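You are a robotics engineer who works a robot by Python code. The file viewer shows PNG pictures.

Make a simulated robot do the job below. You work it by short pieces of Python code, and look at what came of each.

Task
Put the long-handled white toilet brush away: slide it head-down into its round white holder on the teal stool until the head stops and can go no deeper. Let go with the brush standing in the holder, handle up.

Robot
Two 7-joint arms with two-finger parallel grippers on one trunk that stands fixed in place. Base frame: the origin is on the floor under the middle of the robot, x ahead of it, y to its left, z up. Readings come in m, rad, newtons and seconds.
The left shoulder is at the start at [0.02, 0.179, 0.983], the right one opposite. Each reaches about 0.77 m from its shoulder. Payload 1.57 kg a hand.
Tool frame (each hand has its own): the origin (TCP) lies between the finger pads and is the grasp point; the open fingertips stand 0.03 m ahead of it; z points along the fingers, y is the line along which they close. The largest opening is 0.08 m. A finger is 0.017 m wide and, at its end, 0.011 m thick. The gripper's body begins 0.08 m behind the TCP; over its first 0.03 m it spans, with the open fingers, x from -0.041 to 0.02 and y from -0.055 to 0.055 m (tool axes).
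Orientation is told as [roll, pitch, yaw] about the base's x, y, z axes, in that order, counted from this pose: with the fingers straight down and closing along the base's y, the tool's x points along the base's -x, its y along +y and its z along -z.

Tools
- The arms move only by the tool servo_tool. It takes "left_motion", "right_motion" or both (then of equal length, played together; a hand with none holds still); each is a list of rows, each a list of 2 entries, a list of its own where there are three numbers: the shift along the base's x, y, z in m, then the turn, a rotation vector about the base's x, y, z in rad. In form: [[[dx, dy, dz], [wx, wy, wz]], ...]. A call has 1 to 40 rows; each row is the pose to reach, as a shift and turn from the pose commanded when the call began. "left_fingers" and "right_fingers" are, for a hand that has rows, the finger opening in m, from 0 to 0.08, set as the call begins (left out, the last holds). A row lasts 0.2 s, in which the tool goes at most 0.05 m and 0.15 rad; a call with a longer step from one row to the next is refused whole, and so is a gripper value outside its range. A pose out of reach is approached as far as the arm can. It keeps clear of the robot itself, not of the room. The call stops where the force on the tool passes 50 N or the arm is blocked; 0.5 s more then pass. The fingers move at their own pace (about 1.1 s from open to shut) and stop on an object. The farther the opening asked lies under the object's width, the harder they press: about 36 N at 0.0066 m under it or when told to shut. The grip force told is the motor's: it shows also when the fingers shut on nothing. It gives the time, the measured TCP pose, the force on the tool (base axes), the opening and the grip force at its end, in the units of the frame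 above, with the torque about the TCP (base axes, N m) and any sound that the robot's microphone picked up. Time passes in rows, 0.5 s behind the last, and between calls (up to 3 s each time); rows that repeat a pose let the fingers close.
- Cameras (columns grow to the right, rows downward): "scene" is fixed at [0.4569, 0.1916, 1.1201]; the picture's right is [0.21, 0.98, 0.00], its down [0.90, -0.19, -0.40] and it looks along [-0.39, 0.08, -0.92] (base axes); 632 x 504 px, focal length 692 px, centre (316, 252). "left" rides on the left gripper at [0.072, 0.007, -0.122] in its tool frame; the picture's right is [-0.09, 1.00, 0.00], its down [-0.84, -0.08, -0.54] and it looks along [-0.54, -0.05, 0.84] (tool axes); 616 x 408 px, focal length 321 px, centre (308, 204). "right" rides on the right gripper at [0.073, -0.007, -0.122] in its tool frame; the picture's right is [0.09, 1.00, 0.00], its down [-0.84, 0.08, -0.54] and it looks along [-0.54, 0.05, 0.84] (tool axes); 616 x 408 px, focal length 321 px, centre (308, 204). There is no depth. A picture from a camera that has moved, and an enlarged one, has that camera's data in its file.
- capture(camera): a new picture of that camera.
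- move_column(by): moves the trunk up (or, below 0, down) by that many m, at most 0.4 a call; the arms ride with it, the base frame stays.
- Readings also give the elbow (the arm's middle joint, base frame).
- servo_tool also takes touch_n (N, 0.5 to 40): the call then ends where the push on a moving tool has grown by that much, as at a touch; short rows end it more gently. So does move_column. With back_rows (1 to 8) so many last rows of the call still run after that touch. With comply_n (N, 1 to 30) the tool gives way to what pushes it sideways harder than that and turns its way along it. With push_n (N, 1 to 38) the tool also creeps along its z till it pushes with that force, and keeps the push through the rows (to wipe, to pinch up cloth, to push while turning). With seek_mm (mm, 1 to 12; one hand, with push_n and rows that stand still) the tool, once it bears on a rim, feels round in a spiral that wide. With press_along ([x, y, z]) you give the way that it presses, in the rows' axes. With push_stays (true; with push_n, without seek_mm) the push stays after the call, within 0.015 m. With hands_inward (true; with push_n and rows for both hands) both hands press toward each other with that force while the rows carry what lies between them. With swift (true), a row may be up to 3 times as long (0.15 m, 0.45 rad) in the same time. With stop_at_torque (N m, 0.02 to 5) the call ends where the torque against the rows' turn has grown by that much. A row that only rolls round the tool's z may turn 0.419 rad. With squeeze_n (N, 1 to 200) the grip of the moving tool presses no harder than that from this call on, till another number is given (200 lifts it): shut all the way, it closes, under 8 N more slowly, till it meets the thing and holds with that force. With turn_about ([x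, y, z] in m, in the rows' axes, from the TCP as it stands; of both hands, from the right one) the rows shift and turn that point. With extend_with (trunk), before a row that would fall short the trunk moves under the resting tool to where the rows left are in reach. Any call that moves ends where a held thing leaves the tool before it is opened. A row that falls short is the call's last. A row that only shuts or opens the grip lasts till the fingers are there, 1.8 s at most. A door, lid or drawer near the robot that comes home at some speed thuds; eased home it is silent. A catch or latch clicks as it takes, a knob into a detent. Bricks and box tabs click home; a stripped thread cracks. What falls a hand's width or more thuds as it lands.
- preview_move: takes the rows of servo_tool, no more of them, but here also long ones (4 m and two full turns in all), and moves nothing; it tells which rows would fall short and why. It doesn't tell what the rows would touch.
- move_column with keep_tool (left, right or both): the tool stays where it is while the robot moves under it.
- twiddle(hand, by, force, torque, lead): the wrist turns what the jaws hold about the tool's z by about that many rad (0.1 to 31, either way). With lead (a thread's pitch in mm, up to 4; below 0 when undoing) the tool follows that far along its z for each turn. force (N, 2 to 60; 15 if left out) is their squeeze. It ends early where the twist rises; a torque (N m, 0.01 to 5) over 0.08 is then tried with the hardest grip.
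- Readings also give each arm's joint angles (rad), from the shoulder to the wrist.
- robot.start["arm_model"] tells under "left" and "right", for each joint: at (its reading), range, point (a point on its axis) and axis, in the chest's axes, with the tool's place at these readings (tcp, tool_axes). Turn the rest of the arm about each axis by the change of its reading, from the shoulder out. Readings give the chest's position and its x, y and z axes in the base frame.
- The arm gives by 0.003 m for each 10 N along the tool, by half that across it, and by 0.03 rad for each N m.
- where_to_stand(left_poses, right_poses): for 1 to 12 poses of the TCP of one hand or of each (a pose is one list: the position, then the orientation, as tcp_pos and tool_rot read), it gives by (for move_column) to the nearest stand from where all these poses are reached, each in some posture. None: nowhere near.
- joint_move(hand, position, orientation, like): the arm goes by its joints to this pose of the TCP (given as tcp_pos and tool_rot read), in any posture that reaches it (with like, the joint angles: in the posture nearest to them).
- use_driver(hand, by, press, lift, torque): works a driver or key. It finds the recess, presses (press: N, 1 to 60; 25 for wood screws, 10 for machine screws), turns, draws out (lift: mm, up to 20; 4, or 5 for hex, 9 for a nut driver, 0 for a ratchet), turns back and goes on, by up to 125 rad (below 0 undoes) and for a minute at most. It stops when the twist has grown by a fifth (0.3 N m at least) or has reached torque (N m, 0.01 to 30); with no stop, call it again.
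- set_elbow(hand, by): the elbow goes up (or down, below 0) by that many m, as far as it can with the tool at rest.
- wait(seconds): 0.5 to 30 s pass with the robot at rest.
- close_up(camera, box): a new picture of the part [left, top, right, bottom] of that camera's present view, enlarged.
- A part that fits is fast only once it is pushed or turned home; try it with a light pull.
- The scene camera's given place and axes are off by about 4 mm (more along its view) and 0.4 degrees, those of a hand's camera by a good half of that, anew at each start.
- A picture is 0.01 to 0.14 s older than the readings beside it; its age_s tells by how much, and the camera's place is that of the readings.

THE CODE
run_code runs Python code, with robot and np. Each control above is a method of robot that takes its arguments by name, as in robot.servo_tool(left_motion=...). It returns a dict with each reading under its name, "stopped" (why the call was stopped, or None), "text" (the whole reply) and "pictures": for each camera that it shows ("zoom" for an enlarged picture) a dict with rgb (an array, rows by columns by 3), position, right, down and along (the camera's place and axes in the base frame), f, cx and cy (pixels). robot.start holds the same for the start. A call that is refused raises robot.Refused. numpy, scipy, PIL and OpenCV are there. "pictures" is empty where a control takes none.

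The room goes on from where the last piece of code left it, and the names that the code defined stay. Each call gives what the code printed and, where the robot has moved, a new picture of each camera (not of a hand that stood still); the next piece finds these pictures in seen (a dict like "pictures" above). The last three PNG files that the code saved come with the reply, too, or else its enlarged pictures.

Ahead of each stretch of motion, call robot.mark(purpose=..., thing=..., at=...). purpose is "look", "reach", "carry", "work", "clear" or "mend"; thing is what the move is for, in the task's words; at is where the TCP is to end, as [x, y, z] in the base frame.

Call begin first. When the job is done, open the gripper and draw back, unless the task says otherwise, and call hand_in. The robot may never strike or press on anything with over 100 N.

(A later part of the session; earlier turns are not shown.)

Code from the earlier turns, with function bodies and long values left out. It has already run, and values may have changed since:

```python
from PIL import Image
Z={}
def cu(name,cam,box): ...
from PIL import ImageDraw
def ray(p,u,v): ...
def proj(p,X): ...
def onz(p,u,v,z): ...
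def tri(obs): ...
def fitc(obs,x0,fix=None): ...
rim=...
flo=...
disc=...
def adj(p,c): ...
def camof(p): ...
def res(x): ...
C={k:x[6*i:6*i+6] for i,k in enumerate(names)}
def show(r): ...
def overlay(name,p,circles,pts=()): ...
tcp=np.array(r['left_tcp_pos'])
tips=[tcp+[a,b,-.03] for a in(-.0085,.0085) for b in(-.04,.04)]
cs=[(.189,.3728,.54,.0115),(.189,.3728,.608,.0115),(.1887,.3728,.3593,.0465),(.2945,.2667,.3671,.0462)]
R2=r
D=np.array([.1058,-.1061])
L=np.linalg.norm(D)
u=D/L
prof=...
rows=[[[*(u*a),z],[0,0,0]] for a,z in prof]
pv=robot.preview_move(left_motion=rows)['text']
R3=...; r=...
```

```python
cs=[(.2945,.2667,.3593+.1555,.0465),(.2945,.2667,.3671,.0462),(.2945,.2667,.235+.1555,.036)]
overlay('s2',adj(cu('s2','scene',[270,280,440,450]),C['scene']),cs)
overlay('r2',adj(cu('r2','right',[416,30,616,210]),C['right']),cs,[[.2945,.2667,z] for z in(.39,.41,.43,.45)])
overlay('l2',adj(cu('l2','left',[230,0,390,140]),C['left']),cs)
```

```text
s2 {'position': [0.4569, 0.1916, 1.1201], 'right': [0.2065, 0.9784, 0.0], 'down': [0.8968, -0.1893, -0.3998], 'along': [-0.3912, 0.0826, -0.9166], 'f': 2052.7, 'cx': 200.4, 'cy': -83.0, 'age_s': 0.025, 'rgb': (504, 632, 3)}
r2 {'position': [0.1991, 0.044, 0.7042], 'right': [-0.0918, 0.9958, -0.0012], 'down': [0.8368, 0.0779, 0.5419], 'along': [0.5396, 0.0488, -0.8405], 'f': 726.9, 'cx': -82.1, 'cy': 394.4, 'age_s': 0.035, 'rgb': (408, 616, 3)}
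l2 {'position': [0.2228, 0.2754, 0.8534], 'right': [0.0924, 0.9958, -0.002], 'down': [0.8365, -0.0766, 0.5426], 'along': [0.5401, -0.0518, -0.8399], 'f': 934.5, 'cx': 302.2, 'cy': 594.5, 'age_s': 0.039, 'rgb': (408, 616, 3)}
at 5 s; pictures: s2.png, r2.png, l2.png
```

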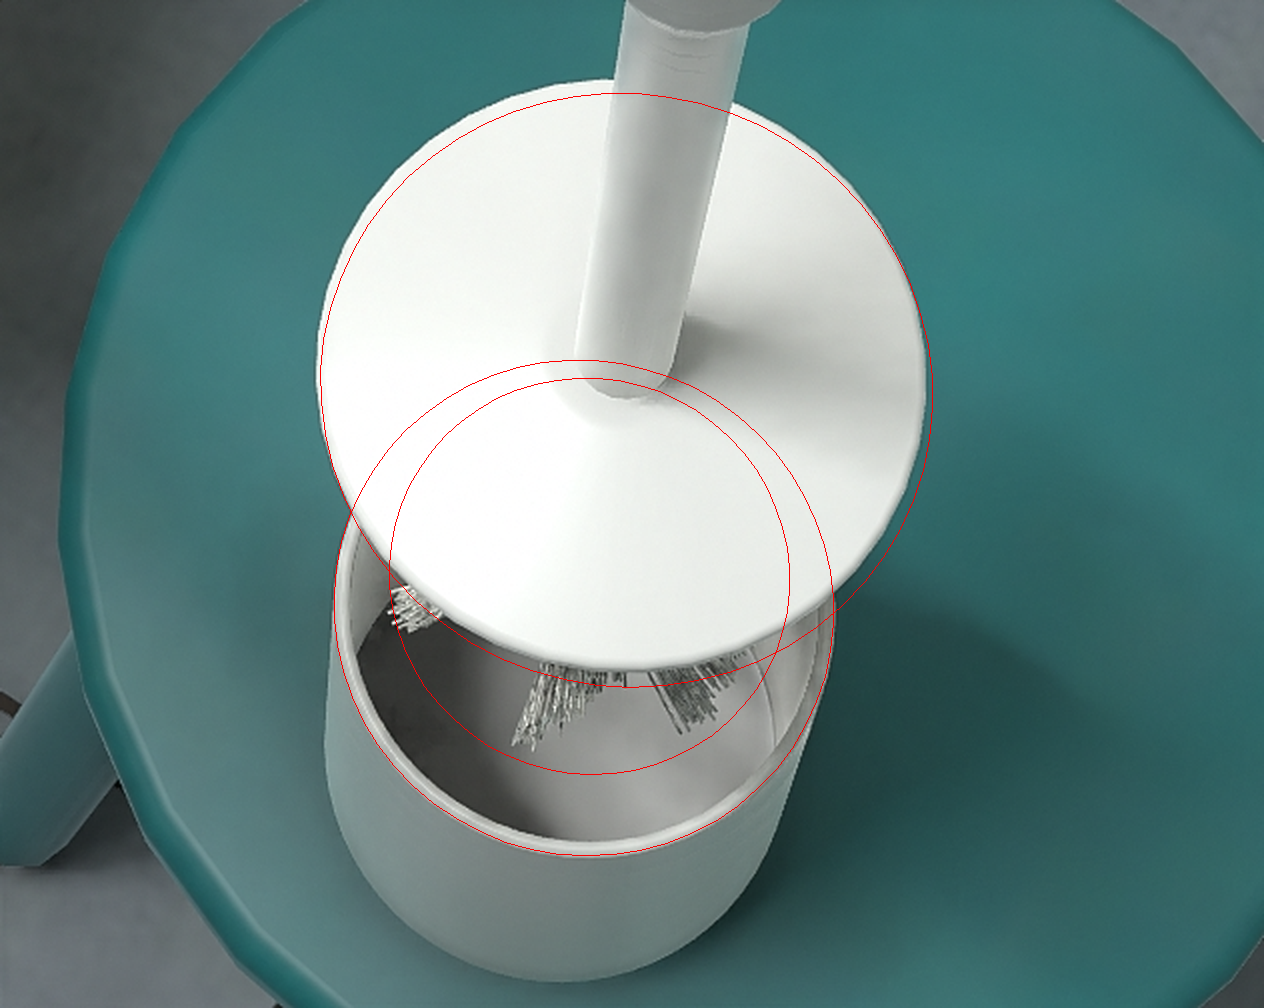

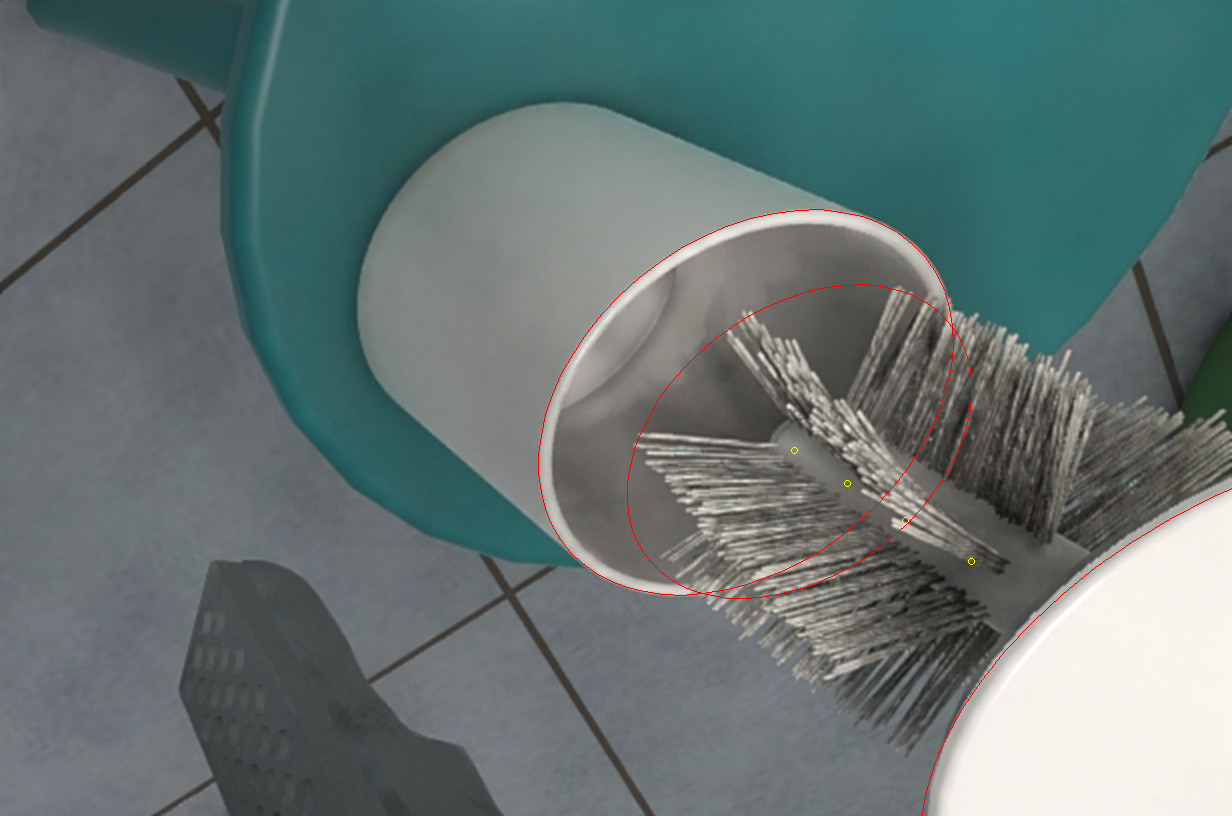

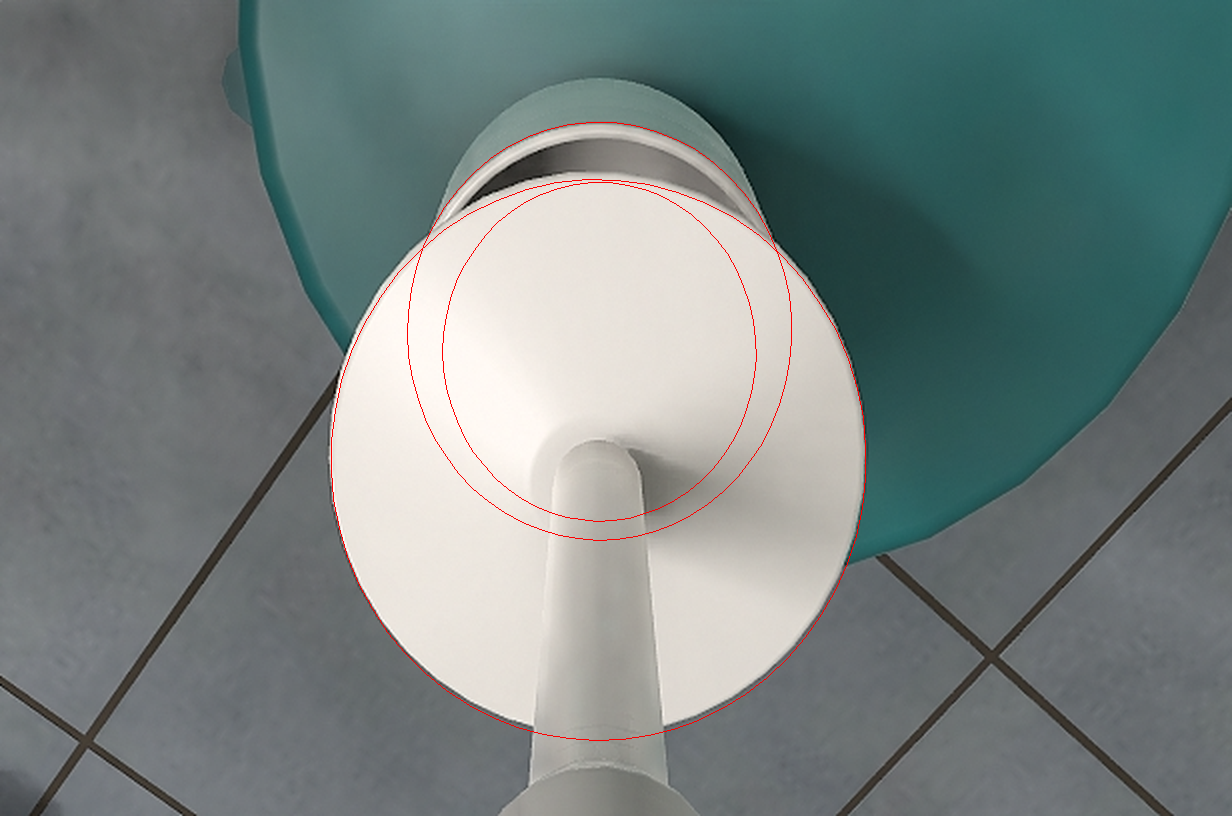

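```python
robot.mark(purpose='carry',thing='toilet brush into its holder',at=[.2965,.267,.583])
rows=[[[a*.002,a*.0004,-z],[0,0,0]] for a,z in [(.6,.005),(1,.016),(1,.032),(1,.052),(1,.074),(1,.095),(1,.112),(1,.124),(1,.131)]]
r=robot.servo_tool(left_motion=rows);show(r)
if r['stopped'] is None and np.linalg.norm(r['left_wrist_force'])<5:
    r=robot.servo_tool(left_motion=[[[0,0,-.003*i],[0,0,0]] for i in range(1,11)],touch_n=4);show(r);print(r['text'])
```

```text
{'stopped': None, 't': 7.6, 'left_tcp_pos': [0.297, 0.2677, 0.5991], 'left_tool_rot': [0.0, -0.003, 0.0], 'left_wrist_force': [-0.3, 0.1, -2.5], 'left_torque': [-0.01, 0.01, -0.02], 'left_grip_width': 0.0231, 'left_gripper_force': 36.1, 'left_elbow': [0.2207, 0.3812, 1.0426], 'chest position': [0.0, 0.0002, 0.9841]}
{'stopped': "stopped in row 5 (left hand): the force on the tool changed by as much as was asked; the commanded pose now lies on the row's line, as far along as the tool got", 't': 9.2, 'left_tcp_pos': [0.2989, 0.2695, 0.5894], 'left_tool_rot': [-0.002, -0.003, 0.0], 'left_wrist_force': [-1.2, 0.1, 1.0], 'left_torque': [0.0, -0.04, -0.04], 'left_grip_width': 0.0231, 'left_gripper_force': 35.7, 'left_elbow': [0.2462, 0.352, 1.0485], 'chest position': [-0.0005, -0.001, 0.9818]}
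t: 9.2
left_tcp_pos: [0.2989, 0.2695, 0.5894]
left_tool_rot: [-0.002, -0.003, 0.0]
left_wrist_force: [-1.2, 0.1, 1.0]
left_torque: [0.0, -0.04, -0.04]
left_grip_width: 0.0231
left_gripper_force: 35.7
left_joint angles: [-1.155, 2.487, 0.14, 2.028, 1.307, -0.391, 1.292]
left_elbow: [0.2462, 0.352, 1.0485]
right_tcp_pos: [0.2725, 0.0509, 0.5815]
right_tool_rot: [0.0, 0.0, -0.001]
right_wrist_force: [0.5, 0.0, -0.5]
right_torque: [0.03, 0.01, -0.02]
right_grip_width: 0.0799
right_gripper_force: 0.1
right_joint angles: [1.192, 0.195, -1.855, 1.808, -2.03, 1.333, -1.417]
right_elbow: [0.2906, -0.209, 0.868]
left joints allow a turn about the tool's z of: [4.363, -1.745]
trunk travel left (down, up): [-0.036, 0.534]
chest position: [-0.0005, -0.001, 0.9818]
chest axes: [[1.0, 0.0, 0.0], [0.0, 1.0, -0.0001], [0.0, 0.0001, 1.0]]
stopped in row 5 (left hand): the force on the tool changed by as much as was asked; the commanded pose now lies on the row's line, as far along as the tool got
at 9 s; pictures: scene, left
```

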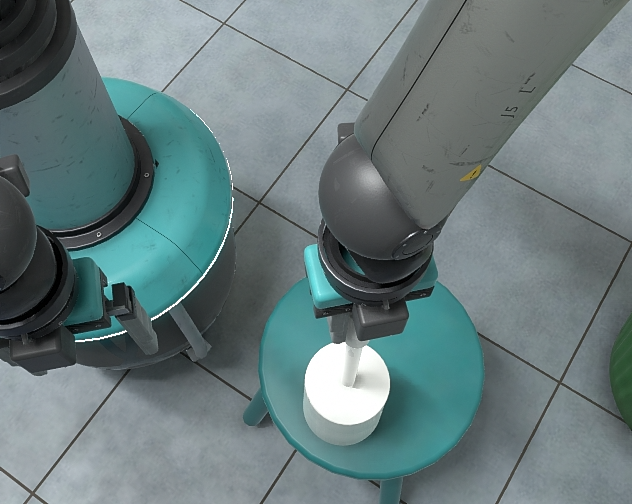

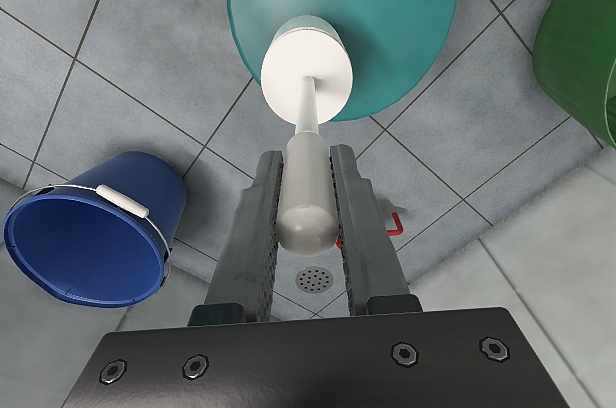

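```python
R4=r
cs=[(.2945,.2667,.3671,.0462),(.2945,.2667,.2367,.0499)]
overlay('s3',adj(cu('s3','scene',[280,325,420,455]),C['scene']),cs[1:])
overlay('r3',adj(cu('r3','right',[410,40,570,170]),C['right']),cs[1:])
overlay('l3',adj(cu('l3','left',[230,0,390,140]),C['left']),cs[1:])
```

```text
s3 {'position': [0.4569, 0.1916, 1.1201], 'right': [0.2065, 0.9784, 0.0], 'down': [0.8968, -0.1893, -0.3998], 'along': [-0.3912, 0.0826, -0.9166], 'f': 2684.2, 'cx': 184.2, 'cy': -283.0, 'age_s': 0.025, 'rgb': (504, 632, 3)}
r3 {'position': [0.1991, 0.0441, 0.7042], 'right': [-0.0917, 0.9958, -0.0012], 'down': [0.8368, 0.0778, 0.542], 'along': [0.5397, 0.0487, -0.8404], 'f': 1006.4, 'cx': -263.2, 'cy': 514.7, 'age_s': 0.035, 'rgb': (408, 616, 3)}
l3 {'position': [0.2259, 0.2761, 0.7121], 'right': [0.0923, 0.9957, -0.0006], 'down': [0.8355, -0.0771, 0.544], 'along': [0.5416, -0.0507, -0.839], 'f': 934.5, 'cx': 302.2, 'cy': 594.5, 'age_s': 0.039, 'rgb': (408, 616, 3)}
at 9 s; pictures: s3.png, r3.png, l3.png
```

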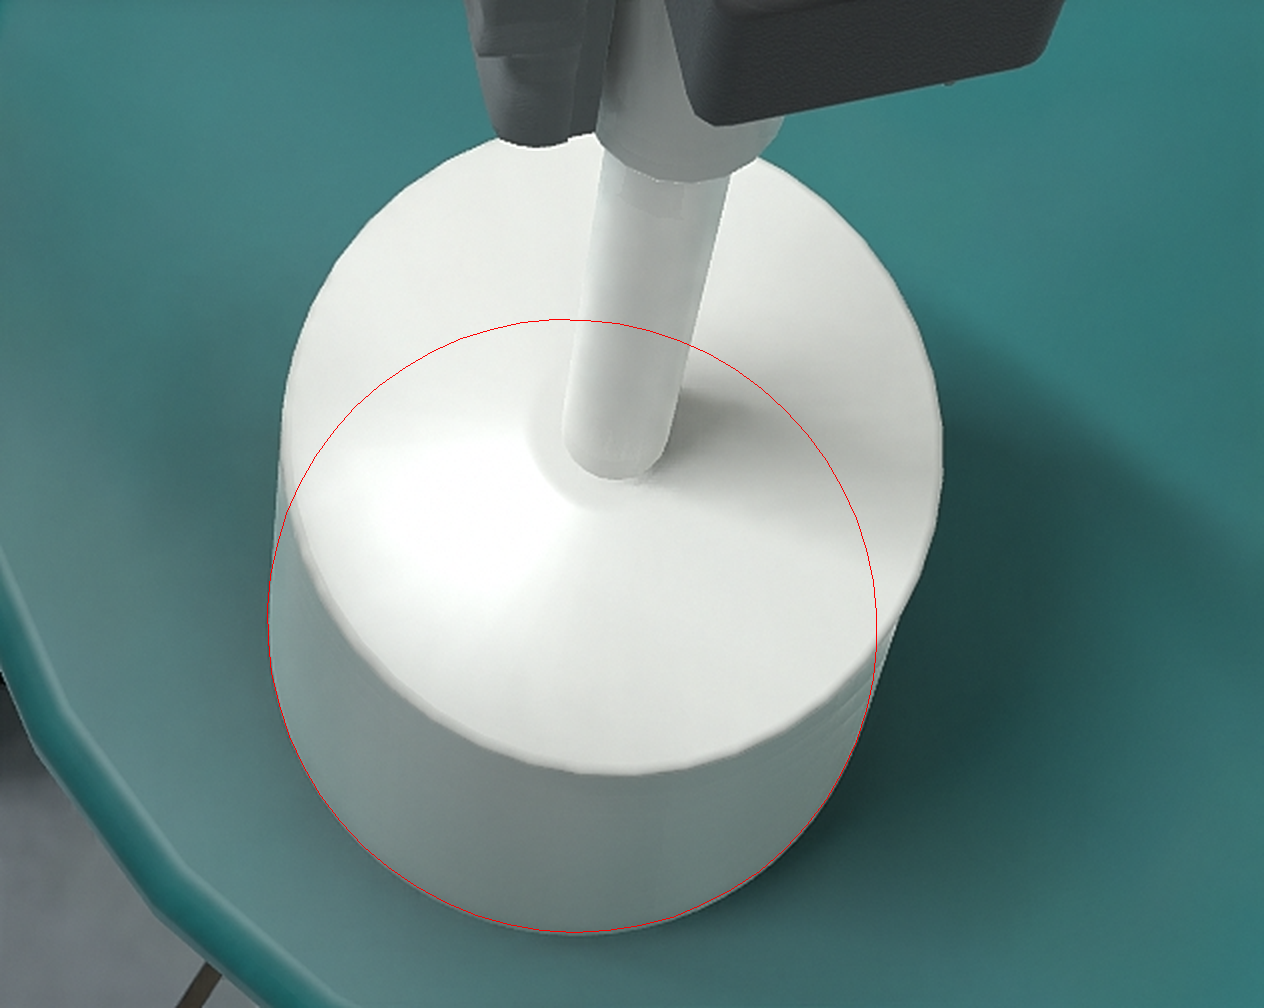

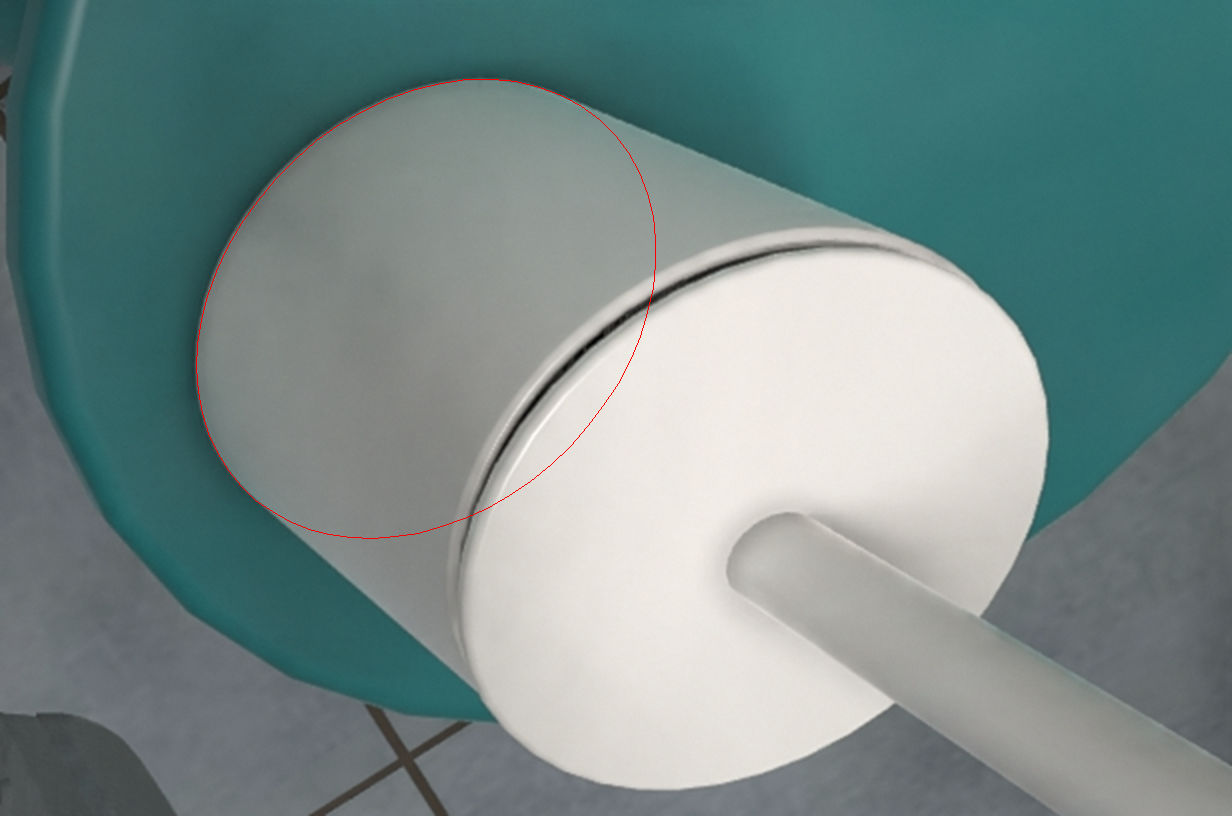

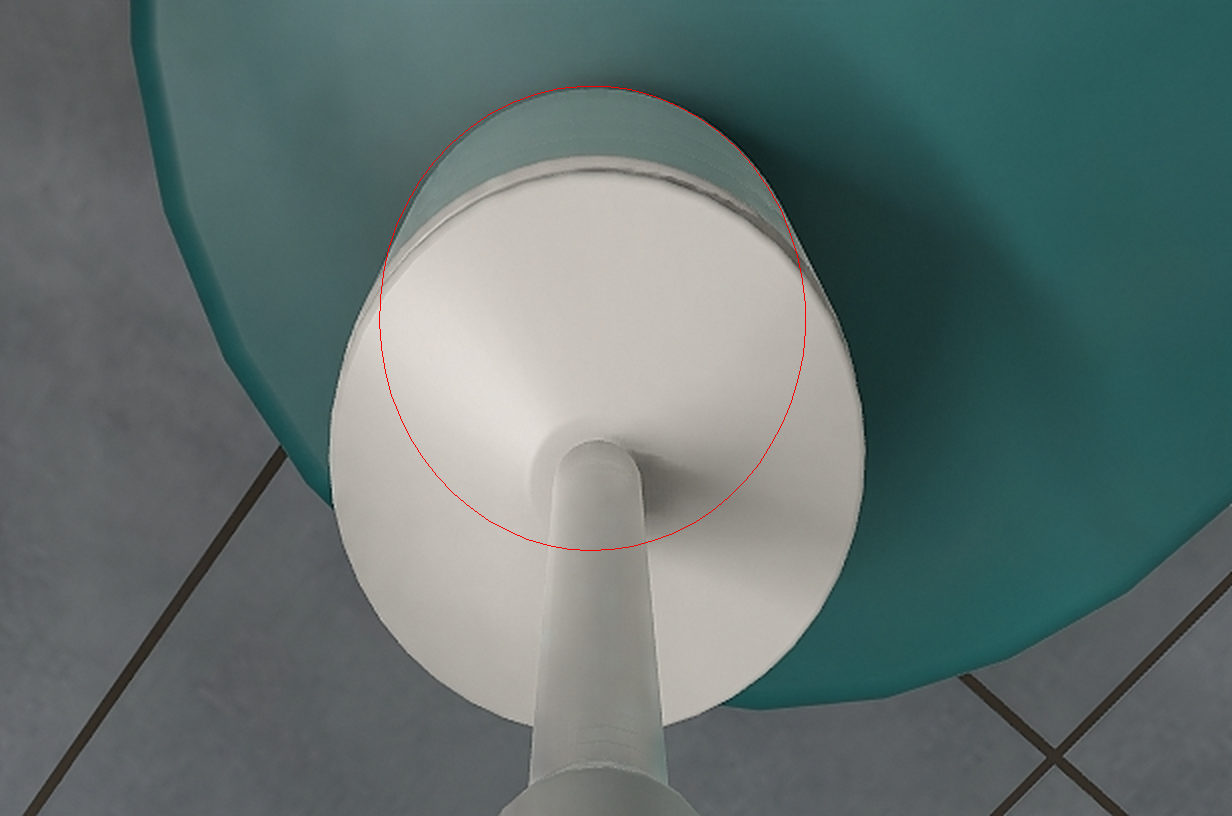

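```python
s3=adj(Z['s3'],C['scene']);r3=adj(Z['r3'],C['right']);l3=adj(Z['l3'],C['left'])
h=lambda L:[(a/2,b/2) for a,b in L]
ob=[(s3,h([(943,460),(282,430),(630,775),(760,156),(495,138),(335,263),(868,250),(905,605),(740,752),(480,743)])),
(r3,h([(1048,430),(660,790),(1020,330),(1028,538),(890,702),(790,762),(545,757),(462,620),(850,249),(660,303),(540,402)]))]
print('disc now',fitc(ob,[.295,.267,.37,.046]))
ob0=[(adj(p,C[camof(p)]),pts) for p,pts in rim if camof(p)!='left']
print('rim',fitc(ob0,[.295,.267,.37,.046]))
ob0=[(adj(p,C[camof(p)]),pts) for p,pts in disc if camof(p)!='left']
print('disc before',fitc(ob0,[.19,.37,.36,.046]))
ob0=[(adj(p,C[camof(p)]),pts) for p,pts in flo]
print('floor',fitc(ob0,[.295,.267,.24,.046]))
cu('r4','right',[455,70,535,135])
for k in (R2,R3,R4): print(k['left_tcp_pos'],k['pictures']['left']['position'] if 'left' in k['pictures'] else None)
```

```text
disc now (array([0.29618381, 0.26669653, 0.37485034, 0.04633743]), np.float64(0.000823791803612875), np.float64(0.00034995383630716687))
rim (array([0.29458604, 0.26682572, 0.36700658, 0.0462342 ]), np.float64(0.0006520175842106637), np.float64(0.00027095629485676074))
disc before (array([0.18864954, 0.37257409, 0.35946902, 0.04655999]), np.float64(0.0011278403570982587), np.float64(0.0005232023635379414))
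floor (array([0.2945379 , 0.26648704, 0.24015087, 0.04592346]), np.float64(0.0004434048559716283), np.float64(0.0002218126870211708))
r4 {'position': [0.1991, 0.0441, 0.7042], 'right': [-0.0917, 0.9958, -0.0012], 'down': [0.8368, 0.0778, 0.542], 'along': [0.5397, 0.0487, -0.8404], 'f': 2012.8, 'cx': -865.8, 'cy': 841.1, 'age_s': 0.035, 'rgb': (408, 616, 3)}
[0.1902, 0.374, 0.5762] None
[0.2945, 0.2665, 0.732] None
[0.2989, 0.2695, 0.5894] None
at 9 s; pictures: r4.png
```

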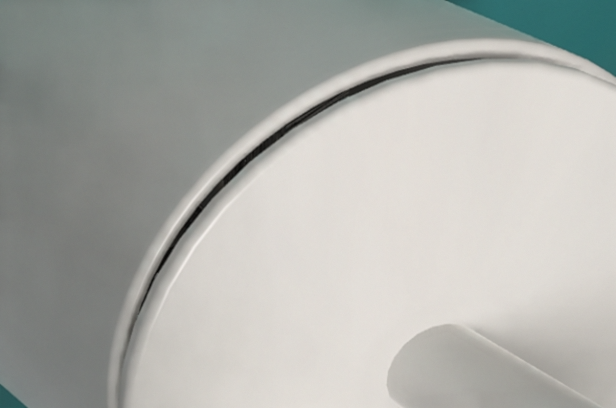

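```python
robot.mark(purpose='work',thing='toilet brush, pressed home in its holder',at=[.297,.269,.585])
r=robot.servo_tool(left_motion=[[[-.0015,0,-.0015*i],[0,0,0]] for i in range(1,9)],touch_n=7);show(r);R5=r
overlay('s4',adj(cu('s4','scene',[280,325,420,455]),C['scene']),cs[1:])
overlay('r5',adj(cu('r5','right',[410,40,570,170]),C['right']),cs[1:])
```

```text
{'stopped': "stopped in row 4 (left hand): the force on the tool changed by as much as was asked; the commanded pose now lies on the row's line, as far along as the tool got", 't': 10.5, 'left_tcp_pos': [0.2973, 0.2696, 0.5894], 'left_tool_rot': [0.0, -0.003, 0.0], 'left_wrist_force': [0.0, -0.3, 0.1], 'left_torque': [-0.02, -0.06, 0.03], 'left_grip_width': 0.0231, 'left_gripper_force': 36.0, 'left_elbow': [0.2508, 0.3435, 1.0559], 'chest position': [0.0009, 0.0002, 0.9832]}
s4 {'position': [0.4569, 0.1916, 1.1201], 'right': [0.2065, 0.9784, 0.0], 'down': [0.8968, -0.1893, -0.3998], 'along': [-0.3912, 0.0826, -0.9166], 'f': 2684.2, 'cx': 184.2, 'cy': -283.0, 'age_s': 0.032, 'rgb': (504, 632, 3)}
r5 {'position': [0.199, 0.0441, 0.7043], 'right': [-0.0919, 0.9958, -0.0011], 'down': [0.8368, 0.0778, 0.542], 'along': [0.5397, 0.0489, -0.8404], 'f': 1006.4, 'cx': -263.2, 'cy': 514.7, 'age_s': 0.042, 'rgb': (408, 616, 3)}
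at 11 s; pictures: scene, s4.png, r5.png
```

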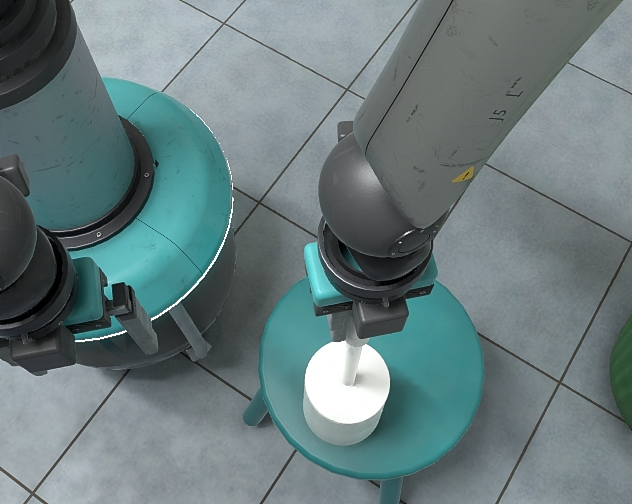

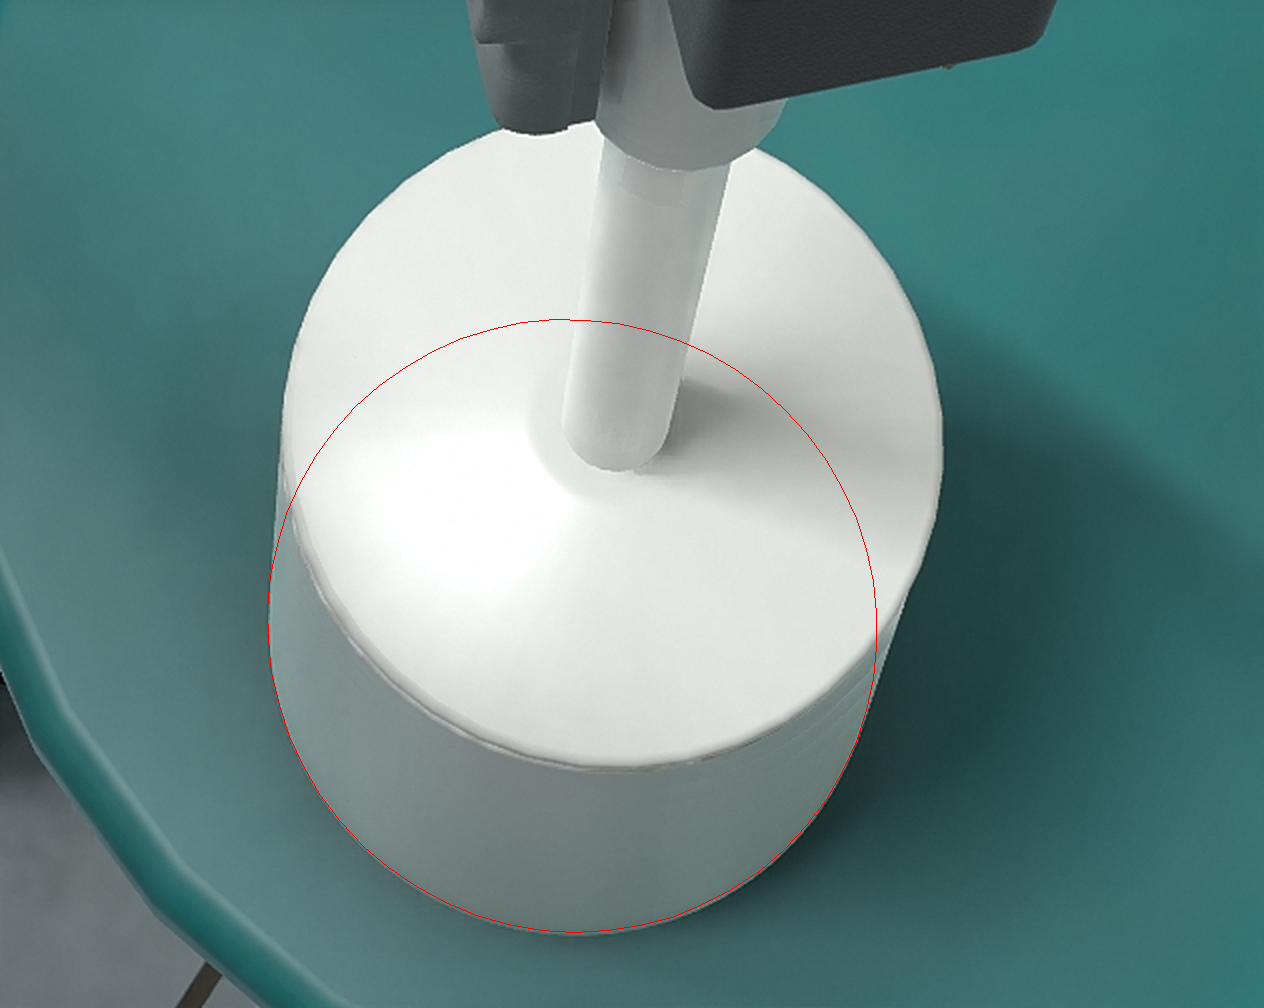

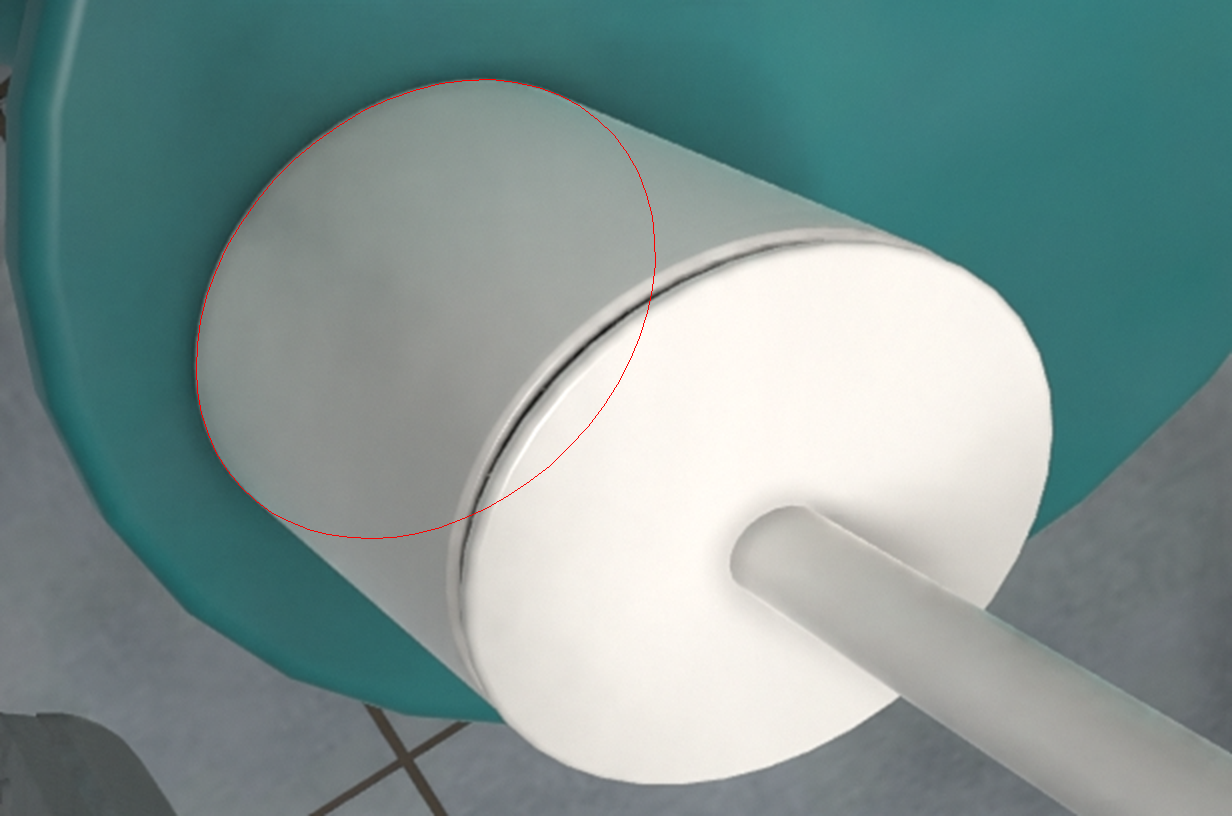

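```python
rows=[[[0,0,z],[0,0,0]] for z in (0,0,0,.005,.02,.045,.075,.103,.122,.13)]
pv=robot.preview_move(left_motion=rows)['text'];print(pv)
if 'every row is in reach' in pv:
    robot.mark(purpose='clear',thing='toilet brush',at=[.297,.269,.719])
    r=robot.servo_tool(left_motion=rows,left_fingers=0.08);show(r)
    cu('s5','scene',[250,230,460,460]);cu('r6','right',[400,30,616,250]);cu('l5','left',[200,0,420,190])
```

```text
every row is in reach
{'stopped': None, 't': 13.7, 'left_tcp_pos': [0.2955, 0.2676, 0.7205], 'left_tool_rot': [0.0, 0.001, -0.002], 'left_wrist_force': [-0.4, -0.1, -0.8], 'left_torque': [-0.01, -0.02, -0.01], 'left_grip_width': 0.0798, 'left_gripper_force': 0.0, 'left_elbow': [0.1539, 0.401, 1.1168], 'chest position': [0.0008, 0.0002, 0.9828]}
s5 {'position': [0.4569, 0.1916, 1.1201], 'right': [0.2065, 0.9784, 0.0], 'down': [0.8968, -0.1893, -0.3998], 'along': [-0.3912, 0.0826, -0.9166], 'f': 1517.2, 'cx': 230.5, 'cy': 48.2, 'age_s': 0.035, 'rgb': (504, 632, 3)}
r6 {'position': [0.1991, 0.044, 0.7041], 'right': [-0.0917, 0.9958, -0.0011], 'down': [0.837, 0.0777, 0.5416], 'along': [0.5394, 0.0487, -0.8407], 'f': 594.7, 'cx': 44.8, 'cy': 322.7, 'age_s': 0.045, 'rgb': (408, 616, 3)}
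l5 {'position': [0.2229, 0.2747, 0.842], 'right': [0.0938, 0.9955, 0.0002], 'down': [0.8371, -0.079, 0.5413], 'along': [0.5389, -0.0507, -0.8409], 'f': 688.6, 'cx': 303.7, 'cy': 438.1, 'age_s': 0.049, 'rgb': (408, 616, 3)}
at 14 s; pictures: scene, left, s5.png, r6.png, l5.png
```

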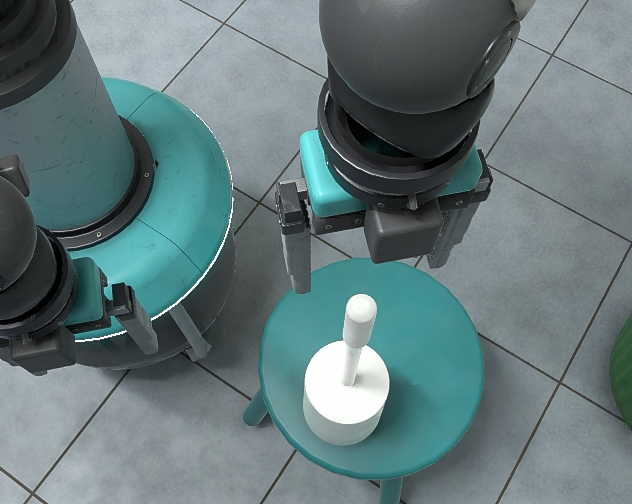

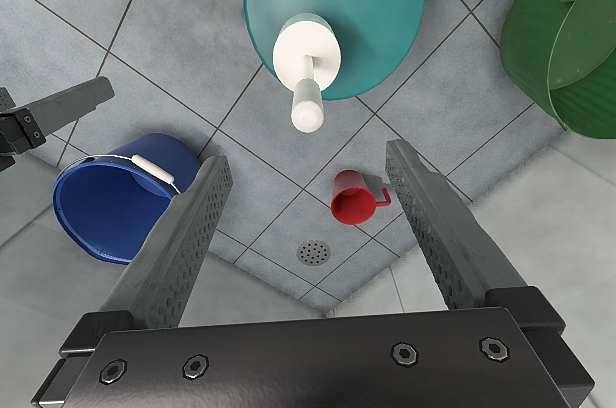

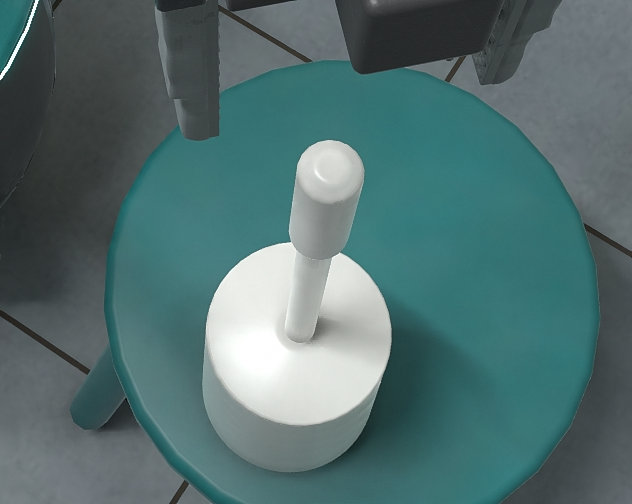

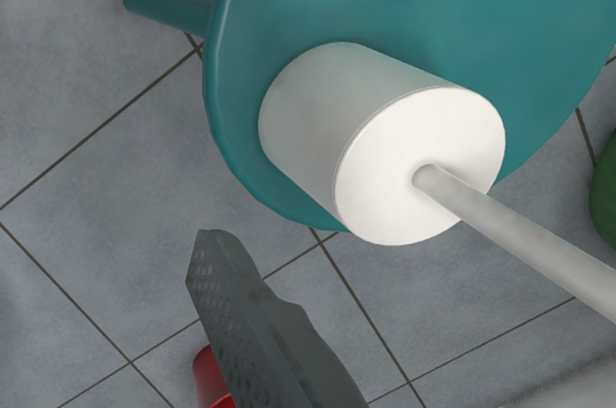

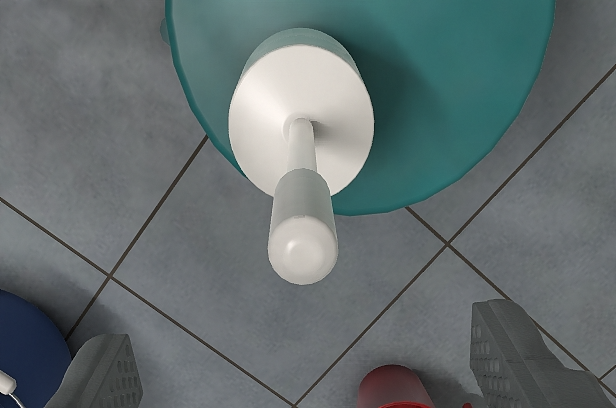

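Request:
hand_in()

```text
Handed in.
```

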